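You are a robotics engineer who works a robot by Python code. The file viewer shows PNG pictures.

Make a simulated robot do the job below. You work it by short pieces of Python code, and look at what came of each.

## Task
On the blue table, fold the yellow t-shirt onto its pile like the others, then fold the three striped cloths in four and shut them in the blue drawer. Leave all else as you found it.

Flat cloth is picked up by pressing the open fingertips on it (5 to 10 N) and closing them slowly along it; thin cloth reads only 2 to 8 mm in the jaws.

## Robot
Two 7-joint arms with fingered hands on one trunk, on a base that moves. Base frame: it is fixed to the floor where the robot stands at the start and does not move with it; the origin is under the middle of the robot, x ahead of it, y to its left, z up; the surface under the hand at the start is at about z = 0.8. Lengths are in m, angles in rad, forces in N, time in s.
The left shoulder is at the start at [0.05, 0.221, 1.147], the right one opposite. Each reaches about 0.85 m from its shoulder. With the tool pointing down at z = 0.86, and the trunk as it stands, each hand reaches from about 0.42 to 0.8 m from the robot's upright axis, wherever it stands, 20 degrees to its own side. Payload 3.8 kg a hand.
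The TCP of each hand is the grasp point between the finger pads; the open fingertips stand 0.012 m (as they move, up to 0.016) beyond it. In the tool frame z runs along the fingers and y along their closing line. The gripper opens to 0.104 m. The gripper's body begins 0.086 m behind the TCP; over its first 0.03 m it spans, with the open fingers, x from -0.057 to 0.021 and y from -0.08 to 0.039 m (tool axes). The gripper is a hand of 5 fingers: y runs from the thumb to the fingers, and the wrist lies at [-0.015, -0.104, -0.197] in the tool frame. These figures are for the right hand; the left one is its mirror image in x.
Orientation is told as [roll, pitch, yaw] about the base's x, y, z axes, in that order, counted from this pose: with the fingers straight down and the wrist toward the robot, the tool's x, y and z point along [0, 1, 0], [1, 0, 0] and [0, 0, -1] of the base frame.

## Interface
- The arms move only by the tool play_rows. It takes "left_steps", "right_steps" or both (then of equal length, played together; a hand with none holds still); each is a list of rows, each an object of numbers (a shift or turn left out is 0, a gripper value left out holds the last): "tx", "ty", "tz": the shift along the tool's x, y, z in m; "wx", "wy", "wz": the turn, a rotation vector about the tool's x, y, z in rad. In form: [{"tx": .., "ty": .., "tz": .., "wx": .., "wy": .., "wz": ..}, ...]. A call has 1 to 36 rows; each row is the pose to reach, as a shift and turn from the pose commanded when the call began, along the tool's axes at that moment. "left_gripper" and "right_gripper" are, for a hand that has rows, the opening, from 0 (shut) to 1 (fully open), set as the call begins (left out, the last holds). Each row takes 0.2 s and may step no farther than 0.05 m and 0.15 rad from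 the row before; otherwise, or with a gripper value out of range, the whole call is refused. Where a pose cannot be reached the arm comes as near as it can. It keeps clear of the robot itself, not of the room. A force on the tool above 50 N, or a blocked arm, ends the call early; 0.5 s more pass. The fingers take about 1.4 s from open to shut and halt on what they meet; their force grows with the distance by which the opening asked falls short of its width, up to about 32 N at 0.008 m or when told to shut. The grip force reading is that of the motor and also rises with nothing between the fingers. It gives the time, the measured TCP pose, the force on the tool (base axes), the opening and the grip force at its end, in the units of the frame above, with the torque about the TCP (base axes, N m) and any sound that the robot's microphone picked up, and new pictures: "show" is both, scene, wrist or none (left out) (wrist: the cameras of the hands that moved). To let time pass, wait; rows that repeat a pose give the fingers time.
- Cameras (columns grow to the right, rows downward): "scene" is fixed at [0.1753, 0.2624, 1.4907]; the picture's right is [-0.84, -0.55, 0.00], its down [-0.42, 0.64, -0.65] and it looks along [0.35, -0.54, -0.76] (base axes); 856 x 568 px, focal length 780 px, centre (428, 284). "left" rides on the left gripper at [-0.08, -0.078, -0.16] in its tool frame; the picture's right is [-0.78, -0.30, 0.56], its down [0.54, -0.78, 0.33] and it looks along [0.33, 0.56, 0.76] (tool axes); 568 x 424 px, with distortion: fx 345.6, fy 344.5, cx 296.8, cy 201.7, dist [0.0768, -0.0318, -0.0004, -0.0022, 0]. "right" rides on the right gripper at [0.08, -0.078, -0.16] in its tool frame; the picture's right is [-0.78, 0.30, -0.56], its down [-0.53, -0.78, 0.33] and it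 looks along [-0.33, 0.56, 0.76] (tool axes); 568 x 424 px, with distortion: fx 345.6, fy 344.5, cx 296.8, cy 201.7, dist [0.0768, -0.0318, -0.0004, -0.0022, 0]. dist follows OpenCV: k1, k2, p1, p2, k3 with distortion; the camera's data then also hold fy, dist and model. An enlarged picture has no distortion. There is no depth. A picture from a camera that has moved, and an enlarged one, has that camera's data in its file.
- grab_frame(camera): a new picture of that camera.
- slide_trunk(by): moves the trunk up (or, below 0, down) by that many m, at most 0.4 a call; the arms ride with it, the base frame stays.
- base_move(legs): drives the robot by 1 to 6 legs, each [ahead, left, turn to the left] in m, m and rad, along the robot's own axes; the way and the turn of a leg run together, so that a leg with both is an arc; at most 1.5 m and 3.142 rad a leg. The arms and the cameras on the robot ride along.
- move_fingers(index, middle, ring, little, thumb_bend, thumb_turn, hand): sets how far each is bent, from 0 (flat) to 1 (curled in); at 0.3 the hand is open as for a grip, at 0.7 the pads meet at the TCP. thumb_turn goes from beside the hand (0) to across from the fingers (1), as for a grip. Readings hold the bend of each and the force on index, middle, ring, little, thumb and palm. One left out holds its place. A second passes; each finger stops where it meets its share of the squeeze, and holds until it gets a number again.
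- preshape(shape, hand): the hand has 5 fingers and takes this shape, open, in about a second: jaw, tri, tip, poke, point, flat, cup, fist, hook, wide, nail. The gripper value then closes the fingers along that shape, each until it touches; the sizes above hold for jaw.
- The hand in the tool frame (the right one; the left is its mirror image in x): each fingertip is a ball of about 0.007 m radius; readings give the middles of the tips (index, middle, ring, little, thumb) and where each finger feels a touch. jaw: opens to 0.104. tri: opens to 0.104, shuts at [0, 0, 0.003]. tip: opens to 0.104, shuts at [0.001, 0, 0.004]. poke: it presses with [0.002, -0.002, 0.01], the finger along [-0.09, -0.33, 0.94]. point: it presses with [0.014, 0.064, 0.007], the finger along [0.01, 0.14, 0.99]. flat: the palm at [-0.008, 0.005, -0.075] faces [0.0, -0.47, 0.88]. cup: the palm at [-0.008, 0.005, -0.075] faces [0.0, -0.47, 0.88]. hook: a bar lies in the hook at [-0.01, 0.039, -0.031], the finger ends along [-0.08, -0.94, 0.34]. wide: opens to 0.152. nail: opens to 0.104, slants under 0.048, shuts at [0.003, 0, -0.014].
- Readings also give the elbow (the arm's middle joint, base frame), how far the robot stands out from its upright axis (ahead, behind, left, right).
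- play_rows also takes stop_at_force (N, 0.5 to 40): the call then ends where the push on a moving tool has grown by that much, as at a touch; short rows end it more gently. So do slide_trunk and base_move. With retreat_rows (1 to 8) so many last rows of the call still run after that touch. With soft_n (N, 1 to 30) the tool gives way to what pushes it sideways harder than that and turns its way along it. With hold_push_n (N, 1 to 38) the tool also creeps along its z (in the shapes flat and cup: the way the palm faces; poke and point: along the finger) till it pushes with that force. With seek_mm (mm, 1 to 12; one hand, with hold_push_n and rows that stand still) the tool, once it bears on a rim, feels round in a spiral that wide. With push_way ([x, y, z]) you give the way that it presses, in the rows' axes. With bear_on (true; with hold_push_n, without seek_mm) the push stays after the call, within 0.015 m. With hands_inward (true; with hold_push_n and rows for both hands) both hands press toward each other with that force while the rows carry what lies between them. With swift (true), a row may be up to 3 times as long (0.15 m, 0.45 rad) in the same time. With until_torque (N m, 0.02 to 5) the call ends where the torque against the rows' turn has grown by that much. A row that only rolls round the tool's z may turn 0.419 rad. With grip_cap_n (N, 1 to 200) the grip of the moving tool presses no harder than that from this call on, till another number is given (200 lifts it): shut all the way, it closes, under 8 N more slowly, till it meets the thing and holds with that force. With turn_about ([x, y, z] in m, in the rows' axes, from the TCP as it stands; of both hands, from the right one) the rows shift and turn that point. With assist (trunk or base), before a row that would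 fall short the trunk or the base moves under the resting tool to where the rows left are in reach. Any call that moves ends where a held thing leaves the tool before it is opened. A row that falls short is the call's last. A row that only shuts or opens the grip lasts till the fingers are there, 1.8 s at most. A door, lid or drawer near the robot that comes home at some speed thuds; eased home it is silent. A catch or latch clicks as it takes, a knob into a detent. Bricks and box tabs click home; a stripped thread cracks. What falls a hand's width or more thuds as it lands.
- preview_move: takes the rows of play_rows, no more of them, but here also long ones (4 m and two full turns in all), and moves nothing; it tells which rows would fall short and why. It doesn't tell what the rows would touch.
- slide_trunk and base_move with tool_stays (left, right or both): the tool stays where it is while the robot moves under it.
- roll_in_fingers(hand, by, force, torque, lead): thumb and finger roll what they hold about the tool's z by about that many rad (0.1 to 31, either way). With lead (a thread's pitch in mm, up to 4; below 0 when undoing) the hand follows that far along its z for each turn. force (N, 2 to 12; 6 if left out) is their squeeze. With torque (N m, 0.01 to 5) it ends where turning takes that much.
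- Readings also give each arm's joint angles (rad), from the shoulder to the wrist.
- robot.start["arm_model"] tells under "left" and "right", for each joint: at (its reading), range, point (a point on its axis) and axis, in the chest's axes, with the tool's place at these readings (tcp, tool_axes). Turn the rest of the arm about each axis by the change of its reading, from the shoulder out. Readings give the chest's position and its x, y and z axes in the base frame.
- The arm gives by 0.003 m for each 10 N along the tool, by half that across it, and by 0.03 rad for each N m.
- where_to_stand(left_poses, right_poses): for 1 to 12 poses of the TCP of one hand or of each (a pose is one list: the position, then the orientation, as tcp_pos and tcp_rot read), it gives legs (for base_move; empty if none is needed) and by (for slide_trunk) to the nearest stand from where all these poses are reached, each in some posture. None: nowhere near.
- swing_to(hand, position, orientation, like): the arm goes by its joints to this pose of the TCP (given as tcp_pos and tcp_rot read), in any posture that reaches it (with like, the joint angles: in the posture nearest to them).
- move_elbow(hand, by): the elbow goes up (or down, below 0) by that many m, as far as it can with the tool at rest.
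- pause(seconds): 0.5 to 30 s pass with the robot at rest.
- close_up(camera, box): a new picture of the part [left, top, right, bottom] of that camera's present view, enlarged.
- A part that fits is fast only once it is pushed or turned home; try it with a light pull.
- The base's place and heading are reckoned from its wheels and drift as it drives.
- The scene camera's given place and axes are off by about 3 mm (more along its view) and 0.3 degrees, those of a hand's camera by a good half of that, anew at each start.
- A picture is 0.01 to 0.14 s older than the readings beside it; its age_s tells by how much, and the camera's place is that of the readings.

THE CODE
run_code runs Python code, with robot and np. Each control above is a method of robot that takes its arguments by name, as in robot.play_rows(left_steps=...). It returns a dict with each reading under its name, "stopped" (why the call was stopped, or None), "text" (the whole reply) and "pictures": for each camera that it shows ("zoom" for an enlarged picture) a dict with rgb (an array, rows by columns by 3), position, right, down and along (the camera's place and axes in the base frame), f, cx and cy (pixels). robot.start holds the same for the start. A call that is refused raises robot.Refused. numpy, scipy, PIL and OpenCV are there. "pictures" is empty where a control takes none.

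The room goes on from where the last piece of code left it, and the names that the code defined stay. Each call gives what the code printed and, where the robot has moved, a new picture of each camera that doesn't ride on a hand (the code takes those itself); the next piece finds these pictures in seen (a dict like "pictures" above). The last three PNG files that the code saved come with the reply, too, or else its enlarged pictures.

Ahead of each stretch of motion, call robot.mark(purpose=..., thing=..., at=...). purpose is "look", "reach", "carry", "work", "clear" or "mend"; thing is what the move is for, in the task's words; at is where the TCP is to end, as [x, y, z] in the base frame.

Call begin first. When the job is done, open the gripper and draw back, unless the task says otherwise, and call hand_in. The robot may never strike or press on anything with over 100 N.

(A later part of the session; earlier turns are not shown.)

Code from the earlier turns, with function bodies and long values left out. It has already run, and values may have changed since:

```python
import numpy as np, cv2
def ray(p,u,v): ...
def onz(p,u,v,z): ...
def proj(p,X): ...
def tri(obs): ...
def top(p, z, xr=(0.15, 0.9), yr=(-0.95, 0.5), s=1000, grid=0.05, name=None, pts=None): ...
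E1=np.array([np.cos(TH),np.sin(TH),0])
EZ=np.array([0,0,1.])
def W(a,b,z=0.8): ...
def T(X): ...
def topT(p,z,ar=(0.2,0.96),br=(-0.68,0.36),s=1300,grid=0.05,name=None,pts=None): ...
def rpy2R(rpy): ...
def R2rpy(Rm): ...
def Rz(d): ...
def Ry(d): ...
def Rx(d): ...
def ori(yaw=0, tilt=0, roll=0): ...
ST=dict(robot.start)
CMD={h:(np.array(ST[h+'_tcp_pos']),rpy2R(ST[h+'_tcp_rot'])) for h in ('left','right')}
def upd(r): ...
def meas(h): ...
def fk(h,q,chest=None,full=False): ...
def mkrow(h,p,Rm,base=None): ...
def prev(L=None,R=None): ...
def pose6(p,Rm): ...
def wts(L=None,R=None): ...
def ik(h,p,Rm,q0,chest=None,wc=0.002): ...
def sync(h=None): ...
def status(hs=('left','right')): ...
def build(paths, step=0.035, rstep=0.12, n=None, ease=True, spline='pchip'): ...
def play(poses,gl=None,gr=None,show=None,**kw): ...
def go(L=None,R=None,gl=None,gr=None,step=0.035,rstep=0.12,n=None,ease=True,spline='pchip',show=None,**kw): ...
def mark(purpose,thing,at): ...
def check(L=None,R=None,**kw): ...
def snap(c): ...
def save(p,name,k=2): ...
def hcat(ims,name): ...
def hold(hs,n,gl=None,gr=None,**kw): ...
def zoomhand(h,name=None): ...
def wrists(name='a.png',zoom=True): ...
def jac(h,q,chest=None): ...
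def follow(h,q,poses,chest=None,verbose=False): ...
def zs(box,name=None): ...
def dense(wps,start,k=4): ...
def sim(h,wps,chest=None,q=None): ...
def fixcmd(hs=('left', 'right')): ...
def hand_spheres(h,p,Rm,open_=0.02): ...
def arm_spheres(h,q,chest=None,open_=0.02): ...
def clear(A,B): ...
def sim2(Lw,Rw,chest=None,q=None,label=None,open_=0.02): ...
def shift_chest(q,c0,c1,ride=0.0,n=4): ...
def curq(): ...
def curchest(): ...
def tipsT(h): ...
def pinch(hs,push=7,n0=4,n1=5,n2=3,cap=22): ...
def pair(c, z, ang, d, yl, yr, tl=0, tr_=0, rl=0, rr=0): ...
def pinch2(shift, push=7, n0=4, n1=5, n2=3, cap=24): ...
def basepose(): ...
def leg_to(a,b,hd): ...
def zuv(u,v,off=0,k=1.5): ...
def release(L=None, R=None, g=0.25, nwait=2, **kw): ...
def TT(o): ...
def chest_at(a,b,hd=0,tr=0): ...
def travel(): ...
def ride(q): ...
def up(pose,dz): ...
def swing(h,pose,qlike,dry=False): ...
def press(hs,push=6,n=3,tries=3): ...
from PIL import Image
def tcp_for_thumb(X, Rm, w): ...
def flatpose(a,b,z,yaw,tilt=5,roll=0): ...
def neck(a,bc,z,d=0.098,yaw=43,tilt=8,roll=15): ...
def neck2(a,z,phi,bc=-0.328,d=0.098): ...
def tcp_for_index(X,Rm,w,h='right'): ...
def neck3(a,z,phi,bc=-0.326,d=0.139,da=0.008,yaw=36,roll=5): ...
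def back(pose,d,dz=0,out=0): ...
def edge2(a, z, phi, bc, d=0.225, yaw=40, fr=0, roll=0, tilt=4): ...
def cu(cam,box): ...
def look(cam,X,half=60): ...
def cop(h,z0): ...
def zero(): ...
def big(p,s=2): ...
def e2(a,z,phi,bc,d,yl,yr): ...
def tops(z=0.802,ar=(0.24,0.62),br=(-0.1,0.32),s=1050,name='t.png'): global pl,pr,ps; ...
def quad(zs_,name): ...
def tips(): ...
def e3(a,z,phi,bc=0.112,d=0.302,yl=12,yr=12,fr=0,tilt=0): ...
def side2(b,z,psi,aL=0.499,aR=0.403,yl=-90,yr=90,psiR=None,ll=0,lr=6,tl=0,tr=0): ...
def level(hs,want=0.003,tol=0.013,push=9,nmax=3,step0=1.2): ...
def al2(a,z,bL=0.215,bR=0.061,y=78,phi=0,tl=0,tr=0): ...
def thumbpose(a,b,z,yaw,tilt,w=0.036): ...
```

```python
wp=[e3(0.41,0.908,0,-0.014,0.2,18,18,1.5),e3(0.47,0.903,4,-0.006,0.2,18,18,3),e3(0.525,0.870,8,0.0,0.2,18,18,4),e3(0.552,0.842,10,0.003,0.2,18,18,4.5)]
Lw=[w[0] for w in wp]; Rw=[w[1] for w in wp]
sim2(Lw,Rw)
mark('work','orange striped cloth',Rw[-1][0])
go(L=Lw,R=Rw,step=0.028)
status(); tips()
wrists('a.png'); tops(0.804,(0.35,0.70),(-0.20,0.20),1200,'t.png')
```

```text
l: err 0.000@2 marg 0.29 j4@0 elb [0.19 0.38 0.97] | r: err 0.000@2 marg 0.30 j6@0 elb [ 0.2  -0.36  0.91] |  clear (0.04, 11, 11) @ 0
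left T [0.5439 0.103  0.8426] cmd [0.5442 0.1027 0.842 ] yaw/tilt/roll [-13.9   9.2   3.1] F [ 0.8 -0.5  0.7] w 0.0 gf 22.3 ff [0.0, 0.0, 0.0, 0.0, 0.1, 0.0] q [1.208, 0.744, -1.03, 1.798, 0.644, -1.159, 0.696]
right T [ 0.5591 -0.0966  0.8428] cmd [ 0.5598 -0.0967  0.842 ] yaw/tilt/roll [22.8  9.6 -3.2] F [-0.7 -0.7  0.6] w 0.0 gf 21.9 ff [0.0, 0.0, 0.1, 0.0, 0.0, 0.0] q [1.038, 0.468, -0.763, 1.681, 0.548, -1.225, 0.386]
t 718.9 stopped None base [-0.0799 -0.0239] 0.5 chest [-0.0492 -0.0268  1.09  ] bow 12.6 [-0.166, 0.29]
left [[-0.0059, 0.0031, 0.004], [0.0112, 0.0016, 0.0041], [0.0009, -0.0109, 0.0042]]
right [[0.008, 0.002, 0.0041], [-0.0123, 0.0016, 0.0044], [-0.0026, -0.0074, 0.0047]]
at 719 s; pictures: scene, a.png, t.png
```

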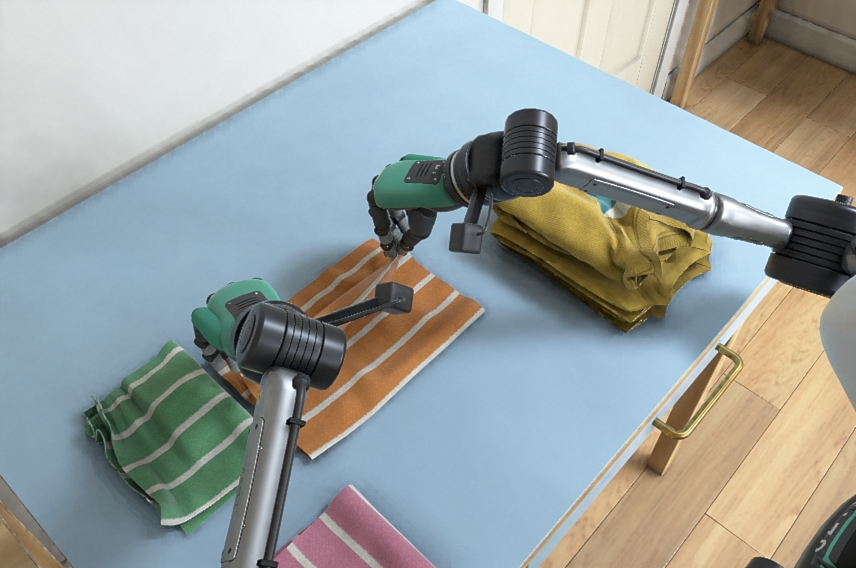

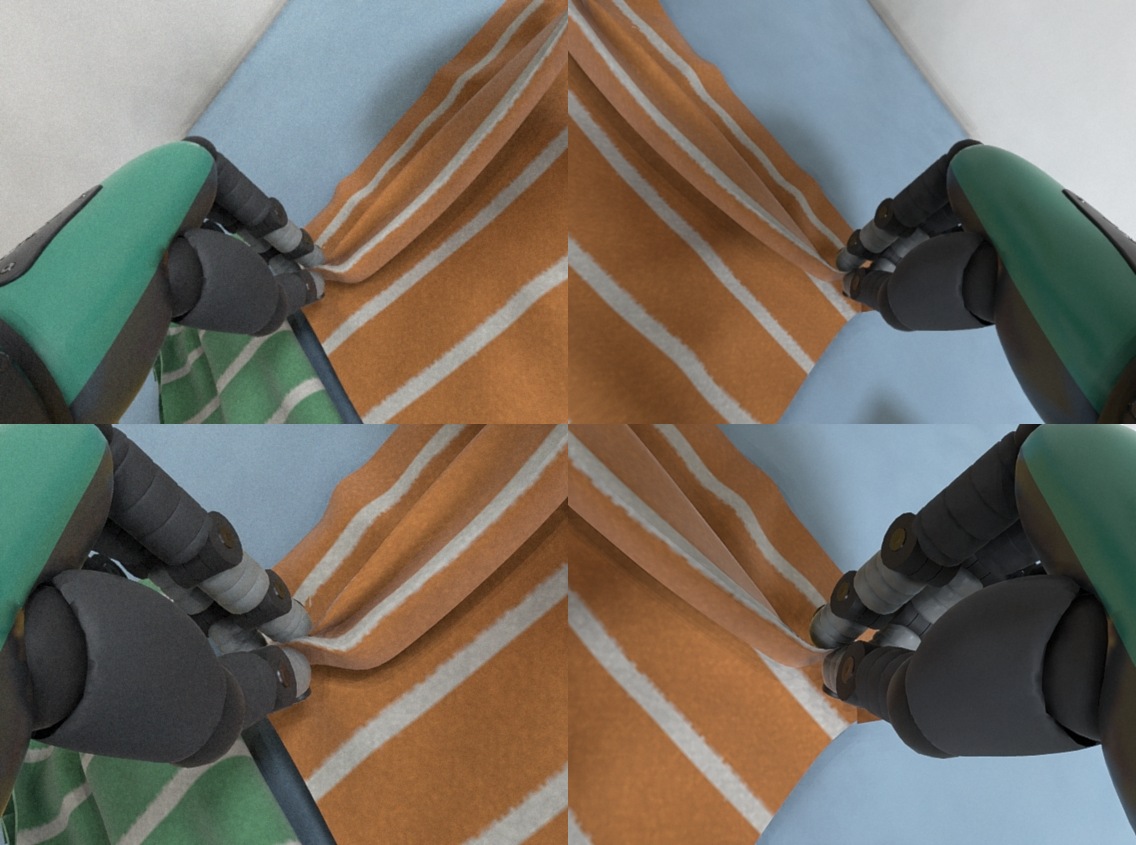

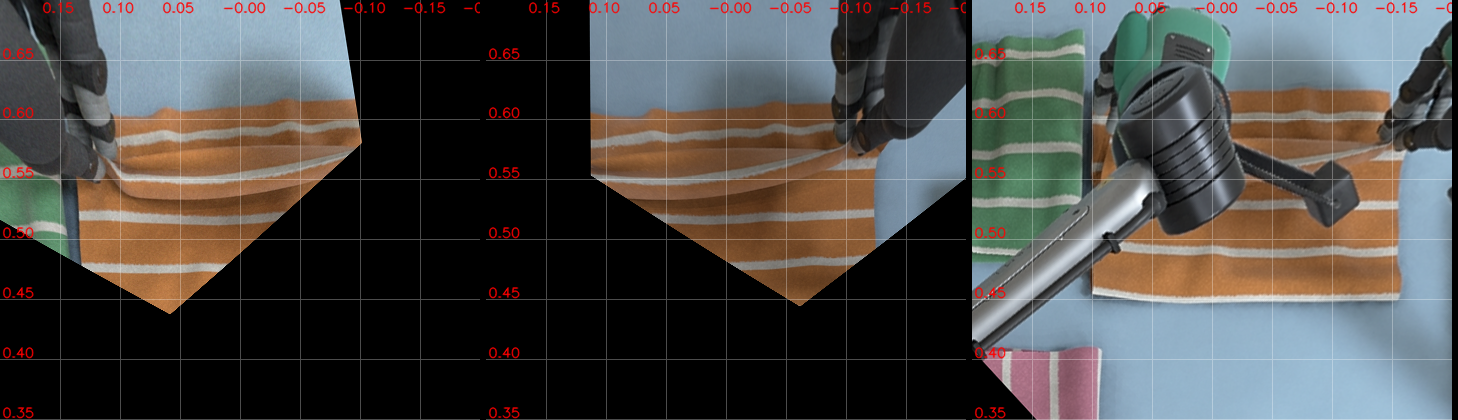

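```python
E=lambda a,z,phi=10,bc=0.003: e3(a,z,phi,bc,0.2,18,18,4.5)
w=E(0.556,0.822,10,0.002)
go(L=[w[0]],R=[w[1]],n=3)
wp=[E(0.560,0.821),E(0.588,0.820,10,0.005),E(0.616,0.822,10,0.007),E(0.628,0.875,6,0.008)]
mark('clear','orange striped cloth',wp[-1][1][0])
release(L=[w[0] for w in wp],R=[w[1] for w in wp],g=0.25,nwait=2,step=0.018)
status(); tips()
wrists('a.png'); tops(0.804,(0.35,0.70),(-0.20,0.20),1200,'t.png')
```

```text
left T [0.6199 0.1076 0.8758] cmd [0.6202 0.1077 0.875 ] yaw/tilt/roll [-13.8   5.9   1.7] F [ 0.6 -0.2  1. ] w 0.0262 gf 0.0 ff [0.0, 0.0, 0.1, 0.0, 0.0, 0.1] q [1.393, 0.553, -1.021, 1.388, 0.819, -1.148, 0.466]
right T [ 0.6354 -0.0912  0.8758] cmd [ 0.6358 -0.0917  0.875 ] yaw/tilt/roll [22.7  5.6 -2. ] F [-0.6 -1.1  0.4] w 0.0255 gf 0.0 ff [0.0, 0.0, 0.0, 0.0, 0.0, 0.1] q [1.3, 0.281, -0.766, 1.216, 0.675, -1.21, 0.199]
t 722.4 stopped None base [-0.08   -0.0239] 0.5 chest [-0.0488 -0.027   1.0893] bow 12.7 [-0.166, 0.29]
left [[-0.0064, 0.0204, 0.0042], [0.0113, 0.0201, 0.0042], [0.0002, -0.0202, 0.0032]]
right [[0.0058, 0.0203, 0.0038], [-0.0109, 0.0194, 0.004], [0.0002, -0.021, 0.0032]]
at 722 s; pictures: scene, a.png, t.png
```

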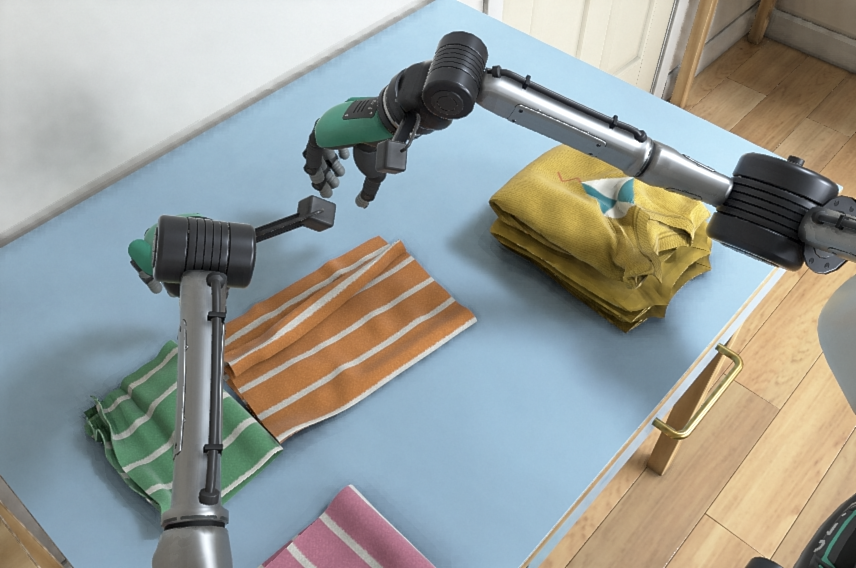

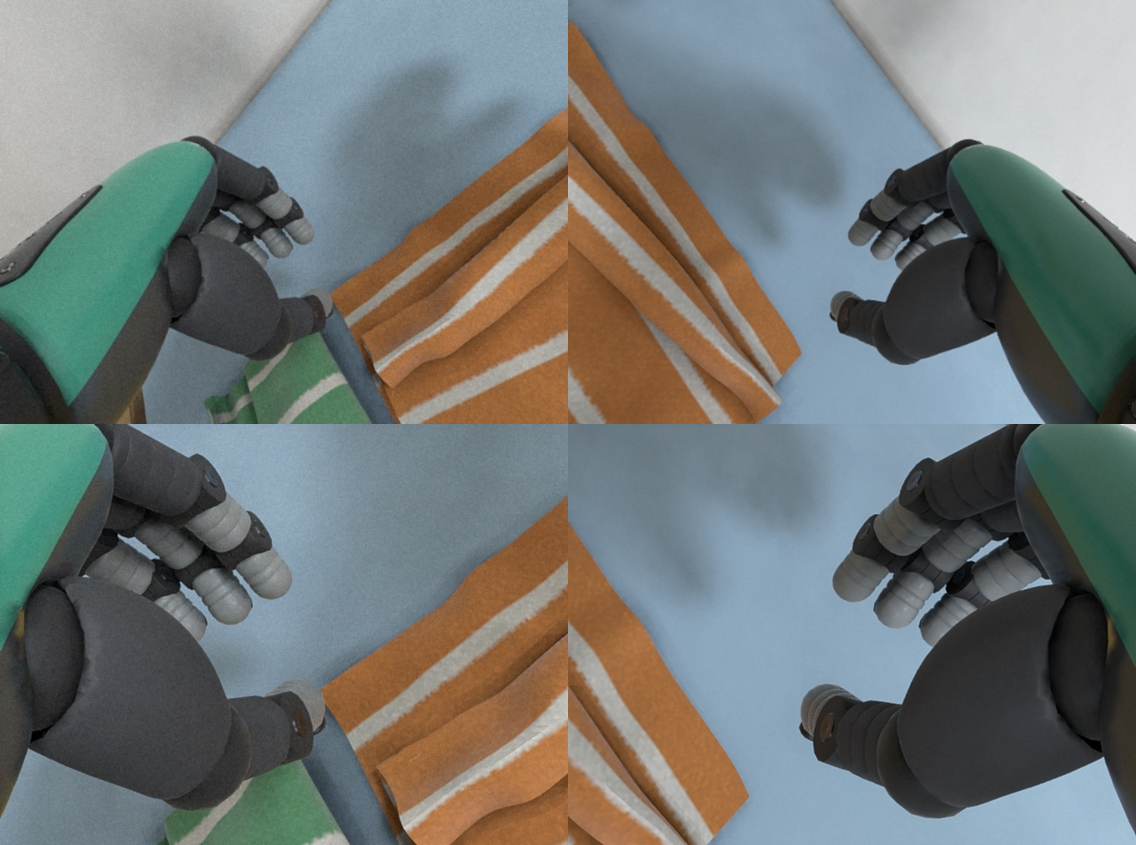

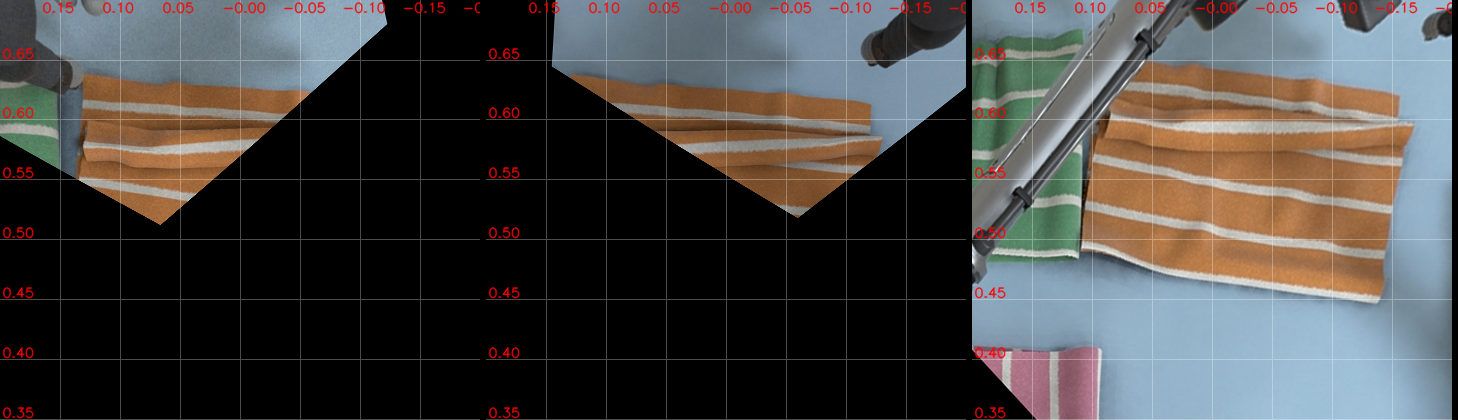

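```python
zs=[look('left',(0.58,0.10,0.806),80),look('right',(0.585,-0.09,0.806),80),look('scene',(0.59,0.06,0.806),60),look('scene',(0.59,-0.11,0.806),60)]
quad(zs,'q.png')
z=look('scene',(0.55,-0.03,0.804),150); Image.fromarray(z['rgb']).save('z.png')
```

```text
at 722 s; pictures: q.png, z.png
```

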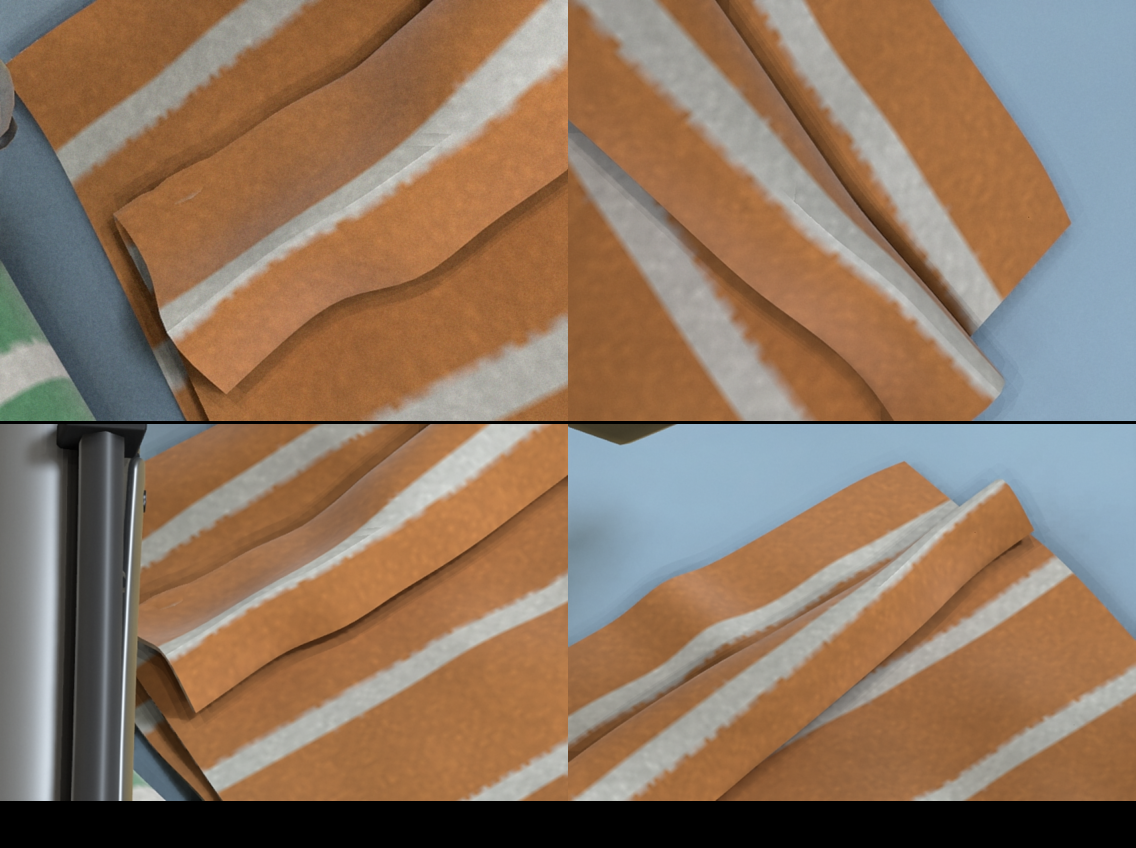

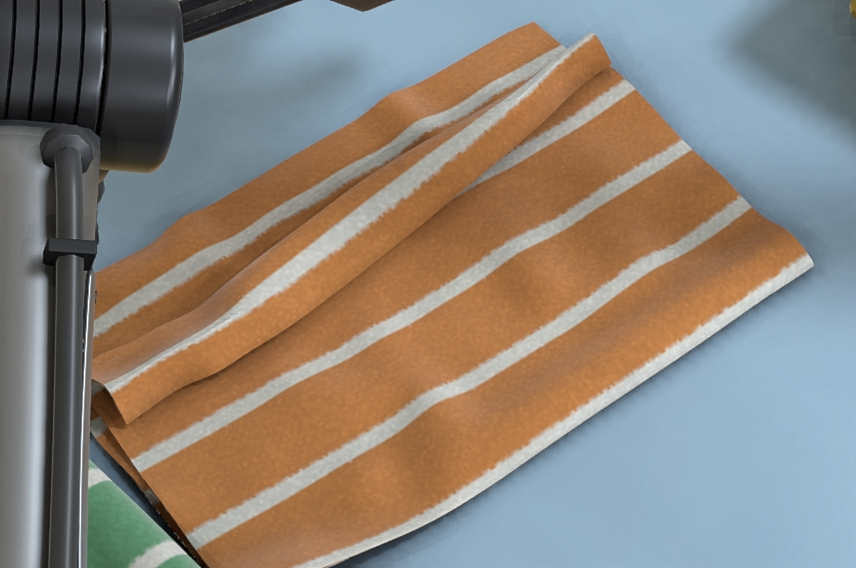

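```python
tops(0.807,(0.48,0.68),(-0.16,0.17),1500,'t.png')
for yl,yr,rl in ((-14,-2,6),(-16,0,6),(-12,-4,8)):
    Lw=[(W(0.55,0.097,0.84),ori(yl,3,-rl)),(W(0.55,0.097,0.818),ori(yl,3,-rl)),(W(0.595,0.088,0.816),ori(yl,1,-rl))]
    Rw=[(W(0.555,-0.09,0.84),ori(yr,3,rl)),(W(0.555,-0.09,0.818),ori(yr,3,rl)),(W(0.60,-0.092,0.816),ori(yr,1,rl))]
    sim2(Lw,Rw,label=str((yl,yr,rl)))
print(T(ori(0,0,-6)[:,2]))
```

```text
(-14, -2, 6) l: err 0.000@2 marg 0.85 j6@0 elb [0.19 0.37 0.96] | r: err 0.000@0 marg 0.56 j6@0 elb [ 0.21 -0.33  0.91] |  clear (0.02, 11, 11) @ 2
(-16, 0, 6) l: err 0.000@2 marg 0.86 j6@0 elb [0.19 0.37 0.96] | r: err 0.000@0 marg 0.58 j6@0 elb [ 0.21 -0.34  0.91] |  clear (0.025, 11, 11) @ 2
(-12, -4, 8) l: err 0.000@2 marg 0.85 j4@0 elb [0.19 0.37 0.96] | r: err 0.000@0 marg 0.57 j6@0 elb [ 0.21 -0.34  0.9 ] |  clear (0.025, 11, 11) @ 2
[ 0.     -0.1045 -0.9945]
at 722 s; pictures: t.png
```

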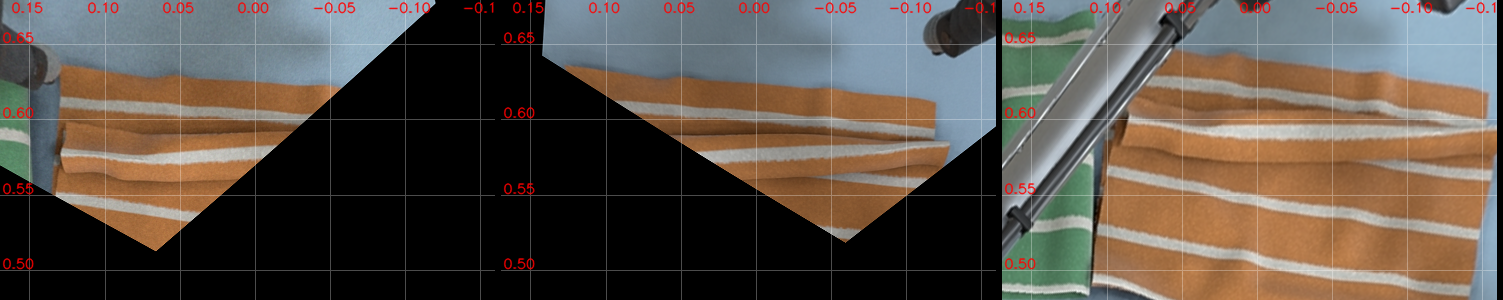

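```python
YL,YR,RL=-14,-2,6
def spread(h,X,w,tilt):
    Rm=ori(YL,tilt,-RL) if h=='left' else ori(YR,tilt,RL)
    return (tcp_for_thumb(X,Rm,w),Rm)
XL=(0.544,0.100); XR=(0.547,-0.088)
Lw=[spread('left',(XL[0]+0.008,XL[1],0.845),0.01,6),spread('left',(*XL,0.818),0.01,6)]
Rw=[spread('right',(XR[0]+0.008,XR[1],0.845),0.01,6),spread('right',(*XR,0.818),0.01,6)]
mark('mend','orange striped cloth',Rw[-1][0])
go(L=Lw,R=Rw,gl=0.1,gr=0.1,step=0.025)
Z0=zero()
hold(['left','right'],5,hold_push_n=5)
status(); cop('left',Z0); cop('right',Z0)
wrists('a.png')
```

```text
left T [0.5567 0.0966 0.8184] cmd [0.5567 0.0966 0.8184] yaw/tilt/roll [-14.1   6.   -6.1] F [ 0.6 -0.2  1.4] w 0.0099 gf 0.1 ff [0.0, 0.0, 0.0, 0.1, 0.1, 0.0] q [1.173, 0.707, -0.979, 1.655, 0.813, -1.052, 0.604]
right T [ 0.5603 -0.0885  0.8143] cmd [ 0.5603 -0.0885  0.8143] yaw/tilt/roll [-2.1  6.2  6.1] F [-1.6 -1.8  0.3] w 0.0114 gf 0.1 ff [0.1, 0.0, 0.0, 0.1, 0.0, 0.0] q [1.011, 0.379, -0.791, 1.634, 0.332, -1.349, 0.855]
t 725.5 stopped None base [-0.0799 -0.0239] 0.5 chest [-0.0486 -0.027   1.0889] bow 12.7 [-0.166, 0.29]
left Fz -0.1 cop x,y 0.2111 0.238 touch [None, None, None, None, [-0.0037, -0.0184, 0.0134]] tips [[-0.0059, 0.012, 0.0038], [0.0111, 0.012, 0.0035], [0.0002, -0.0133, 0.0036]]
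right Fz 0.1 cop x,y -0.1491 0.2296 touch [None, None, None, None, [0.0022, -0.012, 0.013]] tips [[0.0058, 0.0119, 0.0037], [-0.0115, 0.0116, 0.0049], [-0.0001, -0.0127, 0.0039]]
at 726 s; pictures: scene, a.png
```

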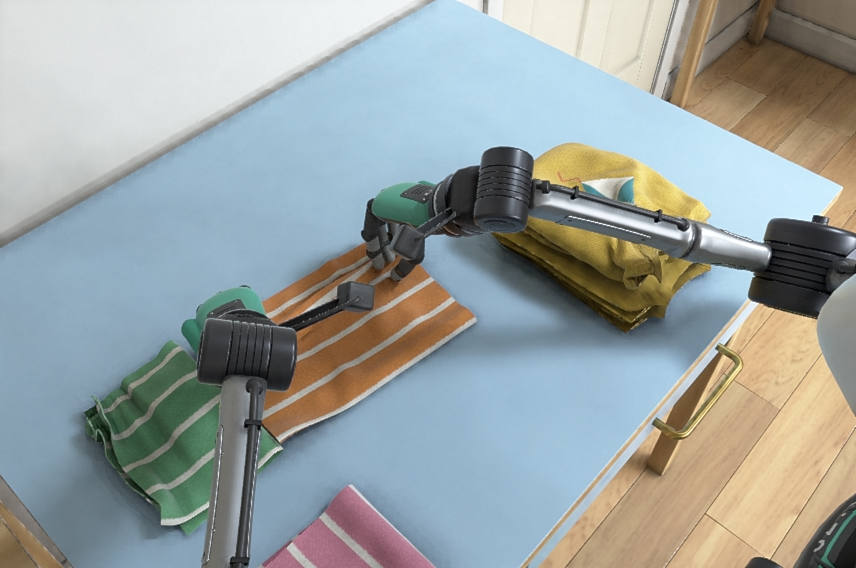

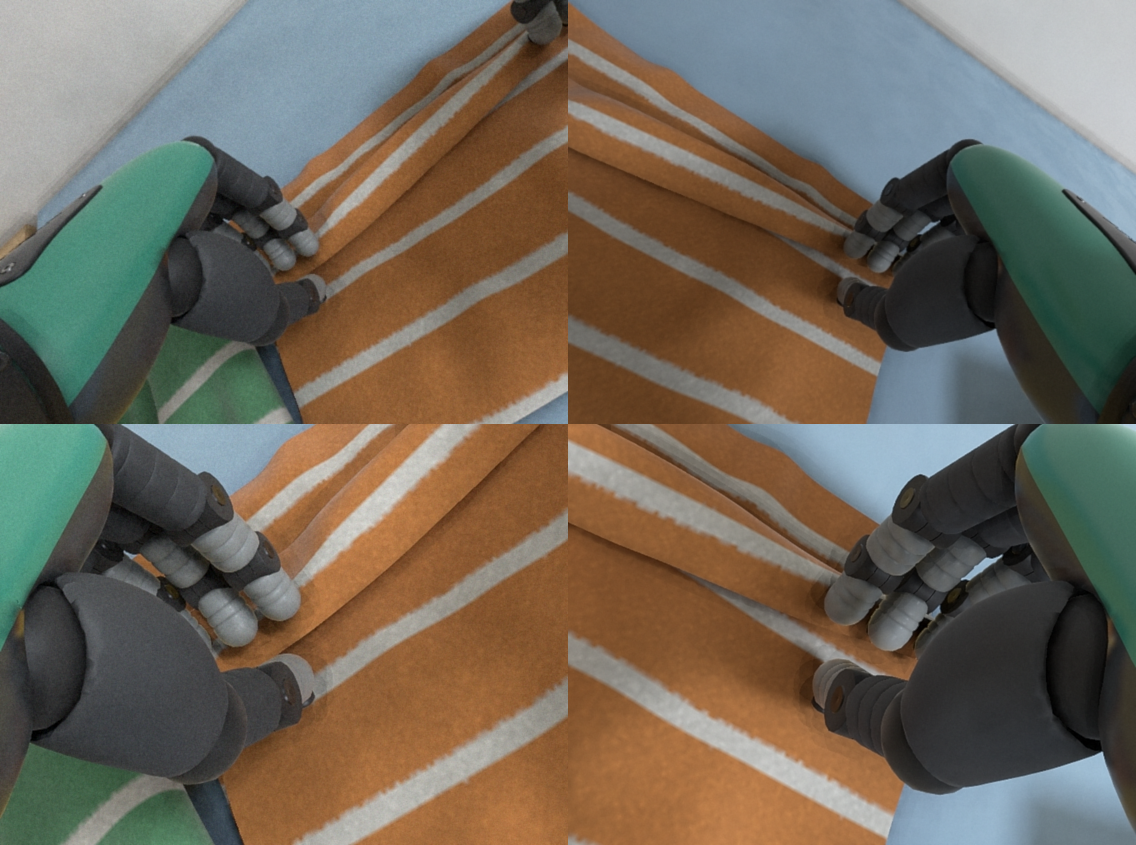

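```python
hold(['left','right'],6,hold_push_n=5)
status(); cop('left',Z0); cop('right',Z0)
wrists('a.png')
```

```text
left T [0.5563 0.0962 0.813 ] cmd [0.5563 0.0962 0.813 ] yaw/tilt/roll [-14.1   6.   -6.1] F [ 0.4 -0.3  2.8] w 0.0099 gf 0.0 ff [0.0, 0.0, 0.1, 0.0, 0.0, 0.0] q [1.164, 0.703, -0.983, 1.649, 0.805, -1.042, 0.604]
right T [ 0.5607 -0.0873  0.8105] cmd [ 0.5607 -0.0873  0.8105] yaw/tilt/roll [-2.1  6.4  6.1] F [-2.4 -1.5  4. ] w 0.011 gf 0.0 ff [0.0, 0.0, 0.0, 0.0, 0.0, 0.1] q [1.005, 0.377, -0.792, 1.627, 0.325, -1.337, 0.855]
t 726.9 stopped None base [-0.0799 -0.0239] 0.5 chest [-0.0493 -0.027   1.089 ] bow 12.7 [-0.166, 0.29]
left Fz 1.3 cop x,y -0.0079 -0.0229 touch [None, None, None, None, [-0.0037, -0.0184, 0.0134]] tips [[-0.0059, 0.012, 0.0038], [0.0111, 0.012, 0.0035], [0.0002, -0.0133, 0.0036]]
right Fz 3.8 cop x,y -0.0166 0.013 touch [None, None, None, None, [0.0022, -0.012, 0.013]] tips [[0.0058, 0.0119, 0.0037], [-0.0115, 0.0116, 0.0049], [-0.0001, -0.0127, 0.0039]]
at 727 s; pictures: scene, a.png
```

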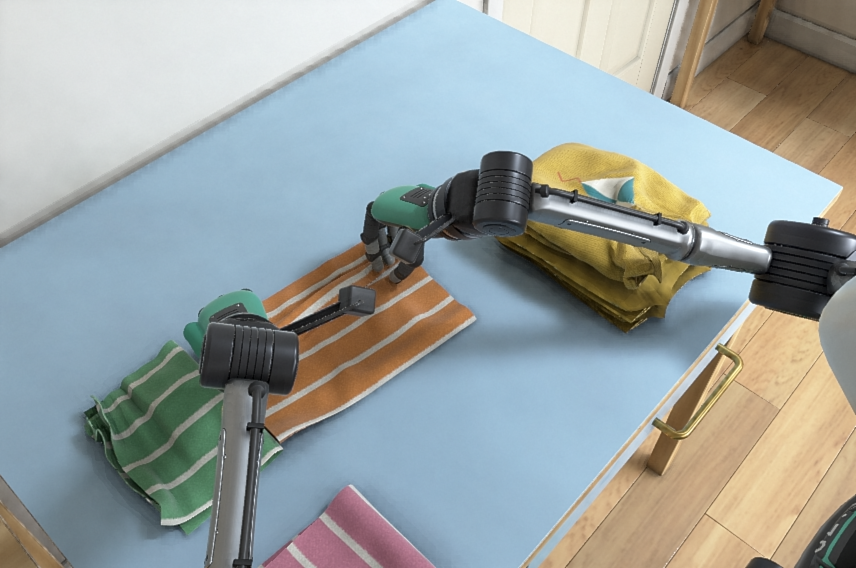

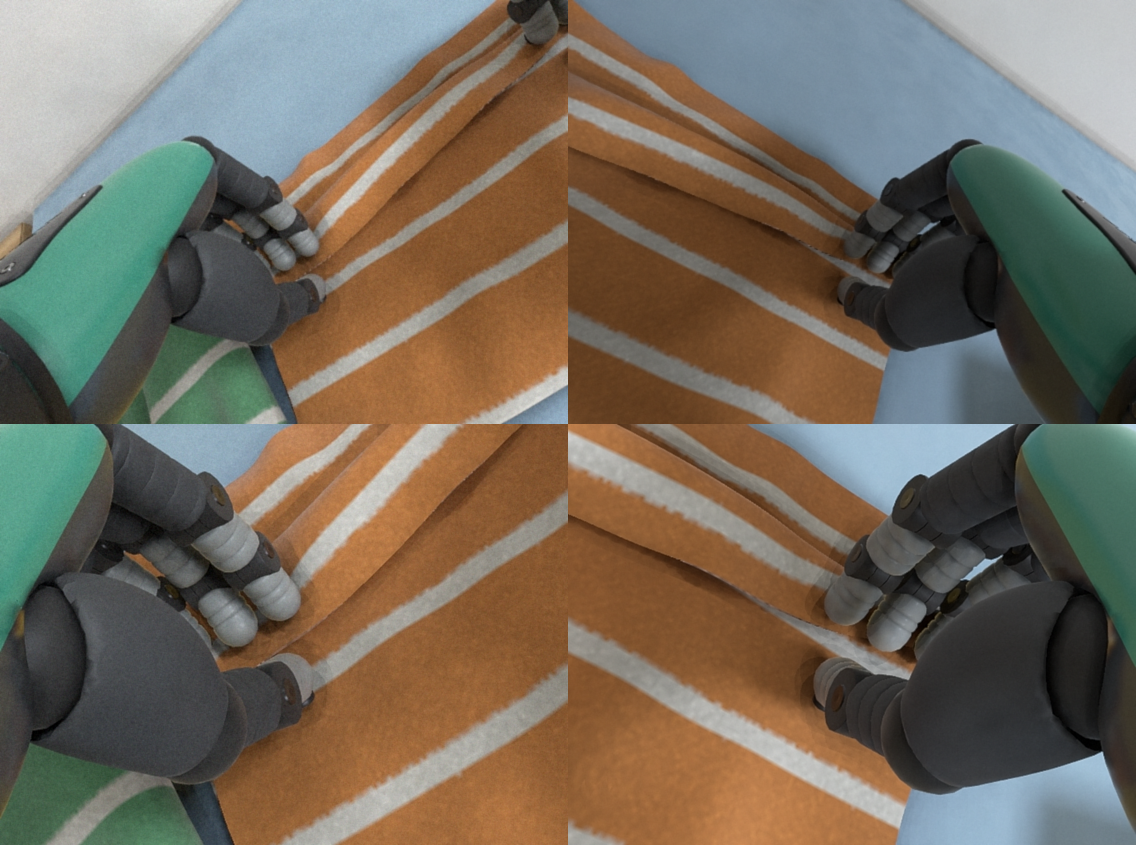

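```python
def thumbX(h):
    p,Rm=CMD[h]; w=ST[h+'_gripper_width']; return T(p+Rm@np.array([0,-(w/2+0.008),0.003]))
def spread_to(w1,drop,push=5,extra=1):
    X={h:thumbX(h) for h in drop}; ps_={}
    w0=np.mean([ST[h+'_gripper_width'] for h in drop]); n=int(np.ceil((w1-w0)/0.0148))
    for h in drop:
        ps_[h]=[]
        for k in range(1,n+1+extra):
            w=min(w1,w0+k*0.0148); ps_[h].append(spread(h,X[h],w,np.degrees(np.arcsin(drop[h]/(w+0.015)))))
    g=w1/0.104
    play(ps_,g if 'left' in drop else None,g if 'right' in drop else None,hold_push_n=push)
mark('mend','orange striped cloth',CMD['right'][0]+E1*0.02)
spread_to(0.054,{'left':0.0025,'right':0.0034})
status(); cop('left',Z0); cop('right',Z0)
wrists('a.png')
```

```text
left T [0.5776 0.0902 0.8109] cmd [0.5776 0.0902 0.8109] yaw/tilt/roll [-14.1   1.8  -6.1] F [ 0.6 -0.9  1.8] w 0.0376 gf 12.6 ff [0.1, 0.0, 0.0, 0.0, 0.0, 0.1] q [1.236, 0.6, -0.995, 1.477, 0.869, -1.094, 0.52]
right T [ 0.5819 -0.0881  0.81  ] cmd [ 0.5819 -0.0881  0.81  ] yaw/tilt/roll [-1.9  2.3  5.9] F [-2.7 -1.7  5. ] w 0.0566 gf 15.4 ff [0.0, 0.0, 0.0, 0.1, 0.1, 0.0] q [1.082, 0.314, -0.778, 1.466, 0.394, -1.342, 0.782]
t 728.3 stopped None base [-0.08   -0.0239] 0.5 chest [-0.0493 -0.027   1.0889] bow 12.7 [-0.166, 0.29]
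left Fz 0.2 cop x,y 0.3085 -0.1678 touch [None, None, None, None, [-0.0037, -0.0184, 0.0134]] tips [[-0.0061, 0.0176, 0.0023], [0.011, 0.0259, 0.0025], [-0.0012, -0.0136, -0.0014]]
right Fz 4.8 cop x,y -0.0032 -0.0237 touch [None, None, None, None, [0.0022, -0.012, 0.013]] tips [[0.0067, 0.0318, 0.0037], [-0.0109, 0.0347, 0.0043], [0.0007, -0.0395, 0.0032]]
at 729 s; pictures: scene, a.png
```

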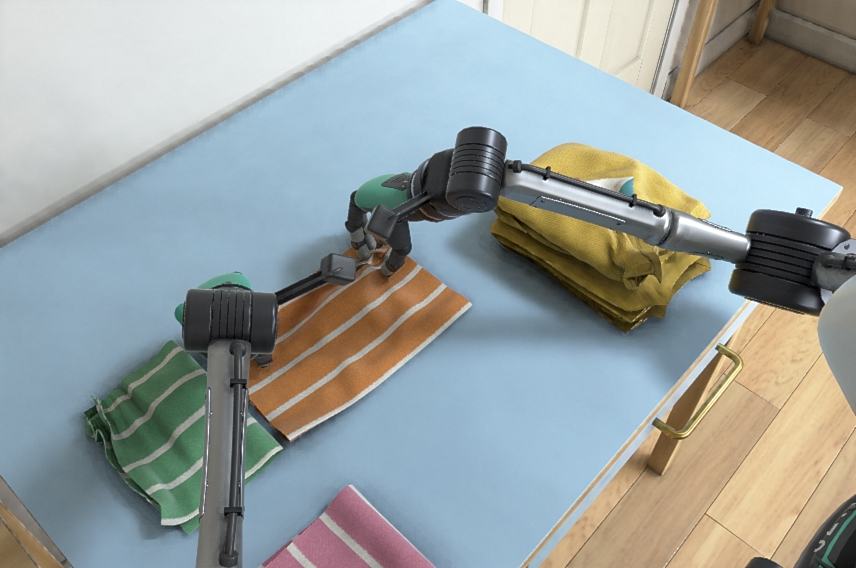

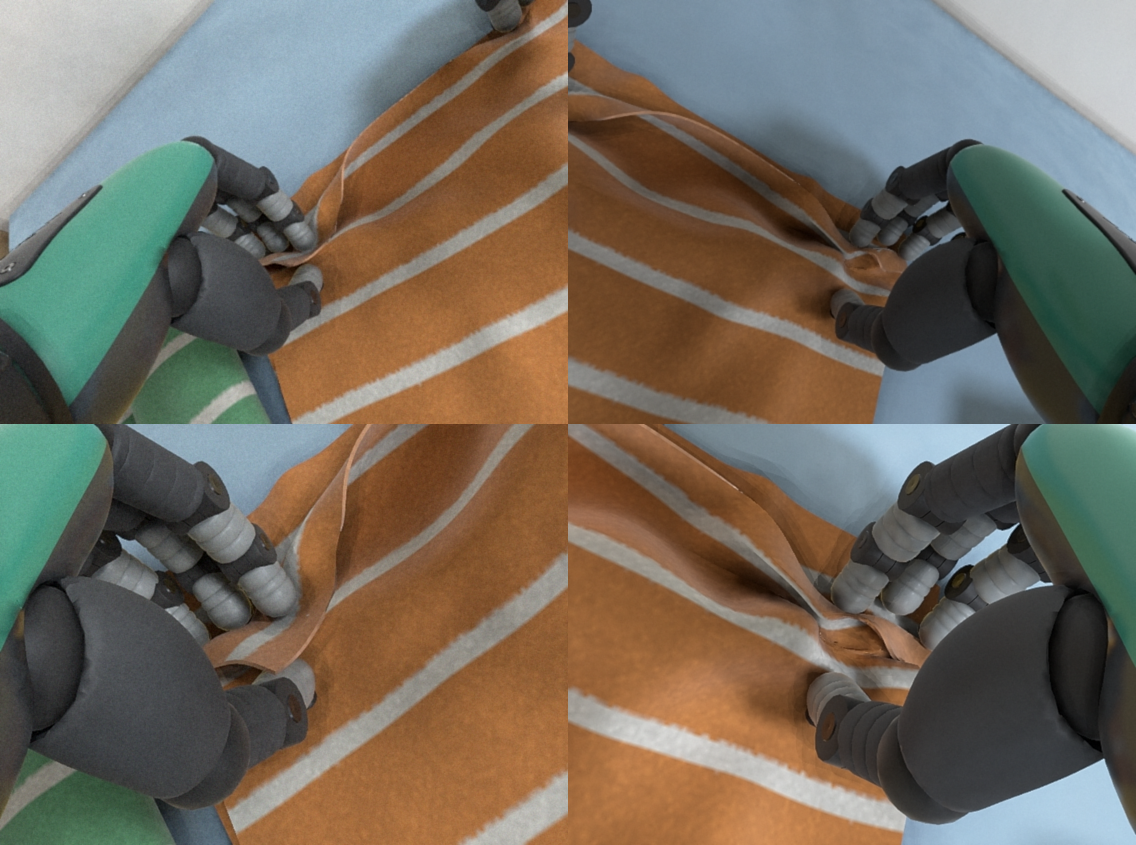

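```python
Lw=[(CMD['left'][0]+EZ*0.008+E1*0.002,ori(YL,0,-RL)),(CMD['left'][0]+EZ*0.014+E1*0.008,ori(YL,0,-RL))]
Rw=[(CMD['right'][0]+EZ*0.008+E1*0.002,ori(YR,0,RL)),(CMD['right'][0]+EZ*0.014+E1*0.008,ori(YR,0,RL))]
mark('mend','orange striped cloth',Rw[-1][0])
go(L=Lw,R=Rw,gl=0.28,gr=0.5,n=4)
status(); tips()
wrists('a.png')
```

```text
left T [0.5863 0.0904 0.8252] cmd [0.5856 0.0902 0.8249] yaw/tilt/roll [-14.1   0.4  -5.9] F [ 0.6 -0.8  1.3] w 0.0277 gf 0.1 ff [0.1, 0.0, 0.1, 0.0, 0.0, 0.0] q [1.281, 0.569, -0.986, 1.424, 0.901, -1.138, 0.487]
right T [ 0.5901 -0.0882  0.8219] cmd [ 0.5899 -0.0881  0.824 ] yaw/tilt/roll [-2.   0.3  6.2] F [-1.7 -2.1  0. ] w 0.0517 gf 0.0 ff [0.1, 0.1, 0.0, 0.1, 0.0, 0.1] q [1.129, 0.288, -0.761, 1.405, 0.436, -1.37, 0.747]
t 730.5 stopped None base [-0.0799 -0.0239] 0.5 chest [-0.0486 -0.027   1.0889] bow 12.7 [-0.166, 0.29]
left [[-0.0063, 0.0217, 0.0046], [0.011, 0.0222, 0.0037], [0.0, -0.0219, 0.0028]]
right [[0.0065, 0.0333, 0.0037], [-0.0108, 0.0338, 0.0037], [-0.0002, -0.0333, 0.0028]]
at 731 s; pictures: scene, a.png
```

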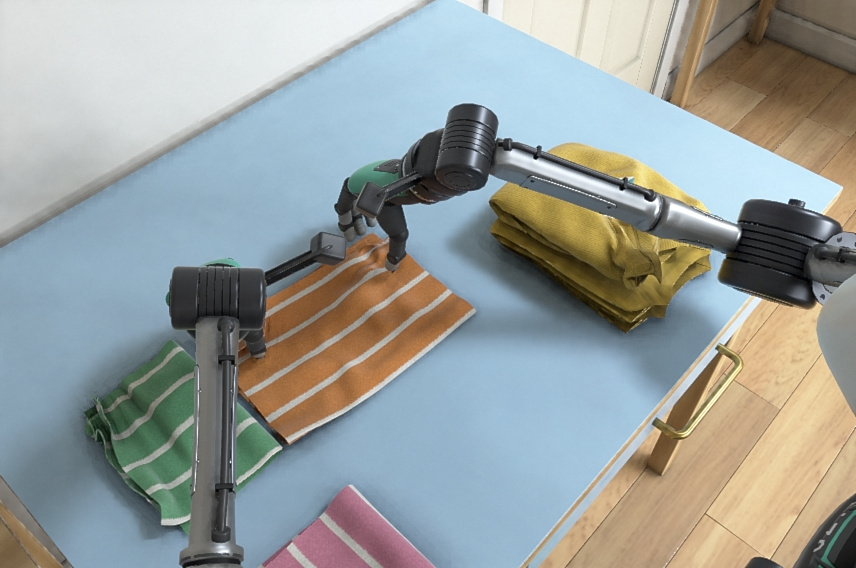

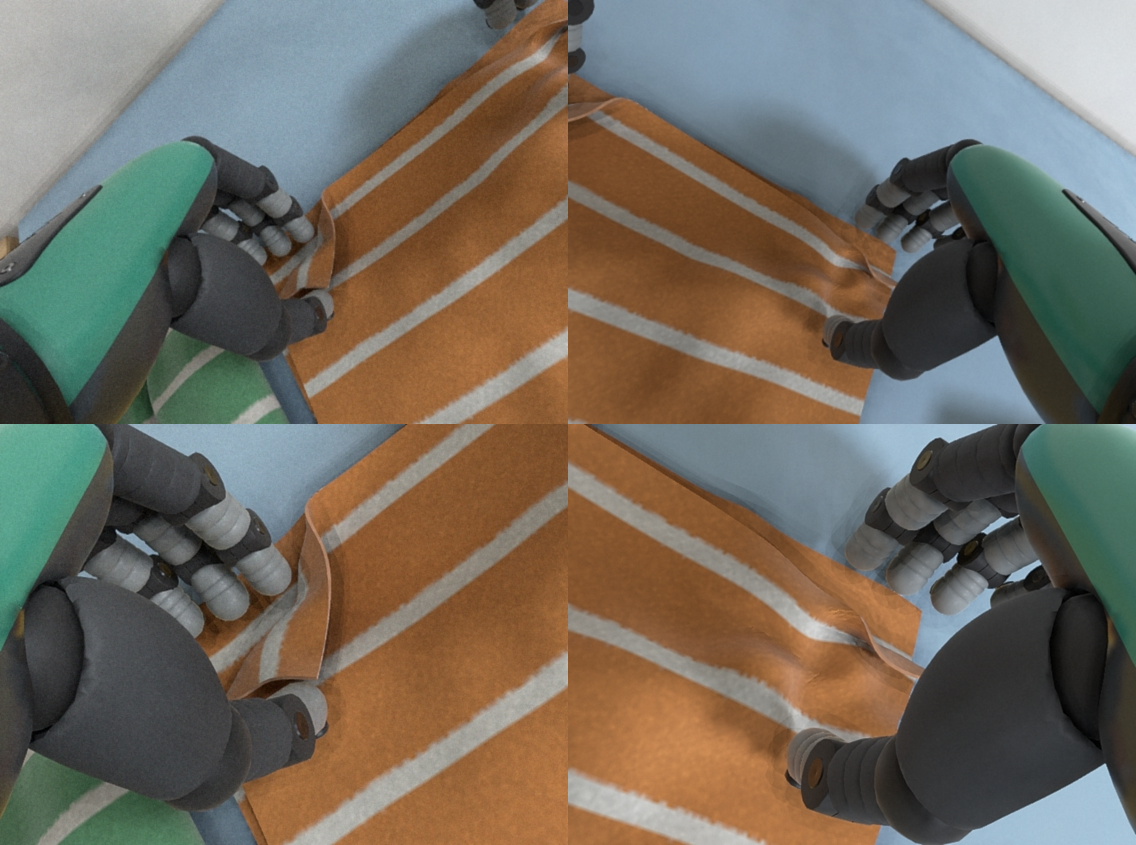

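```python
pL=T(CMD['left'][0]); pR=T(CMD['right'][0])
Lw=[(W(pL[0]+0.025,pL[1]+0.008,0.824),ori(YL,0,-RL)),(W(pL[0]+0.062,pL[1]+0.016,0.8235),ori(YL,2,-RL)),(W(pL[0]+0.075,pL[1]+0.018,0.865),ori(YL,2,-RL))]
Rw=[(W(pR[0]+0.025,pR[1]-0.014,0.824),ori(YR,0,RL)),(W(pR[0]+0.070,pR[1]-0.024,0.823),ori(YR,2,RL)),(W(pR[0]+0.082,pR[1]-0.024,0.865),ori(YR,2,RL))]
sim2(Lw,Rw)
mark('mend','orange striped cloth',Rw[-1][0])
go(L=Lw,R=Rw,gl=0.28,gr=0.35,step=0.016)
status(); tips()
wrists('a.png',False); tops(0.804,(0.40,0.70),(-0.20,0.20),1200,'t.png')
z=look('scene',(0.55,-0.03,0.804),170); Image.fromarray(z['rgb']).save('z.png')
```

```text
l: err 0.000@1 marg 0.69 j4@2 elb [0.23 0.32 0.97] | r: err 0.000@1 marg 0.57 j2@2 elb [ 0.24 -0.3   0.93] |  clear (0.039, 11, 11) @ 0
left T [0.6612 0.1081 0.8661] cmd [0.6606 0.1082 0.865 ] yaw/tilt/roll [-13.8   2.2  -5.8] F [ 1.1 -0.3  1.1] w 0.0277 gf 0.0 ff [0.0, 0.0, 0.0, 0.0, 0.0, 0.1] q [1.449, 0.387, -0.939, 0.998, 0.972, -1.096, 0.239]
right T [ 0.6719 -0.1119  0.8634] cmd [ 0.6719 -0.1121  0.865 ] yaw/tilt/roll [-1.9  2.1  6. ] F [-1.8 -2.   0.2] w 0.0384 gf 0.0 ff [0.0, 0.1, 0.0, 0.0, 0.0, 0.1] q [1.361, 0.161, -0.71, 0.962, 0.482, -1.225, 0.555]
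t 732.8 stopped None base [-0.0799 -0.0239] 0.5 chest [-0.0486 -0.0271  1.0889] bow 12.7 [-0.166, 0.29]
left [[-0.0063, 0.0217, 0.0046], [0.011, 0.0222, 0.0037], [0.0, -0.0219, 0.0028]]
right [[0.0058, 0.0257, 0.0052], [-0.011, 0.0258, 0.004], [0.0001, -0.0257, 0.0037]]
at 733 s; pictures: scene, a.png, t.png, z.png
```

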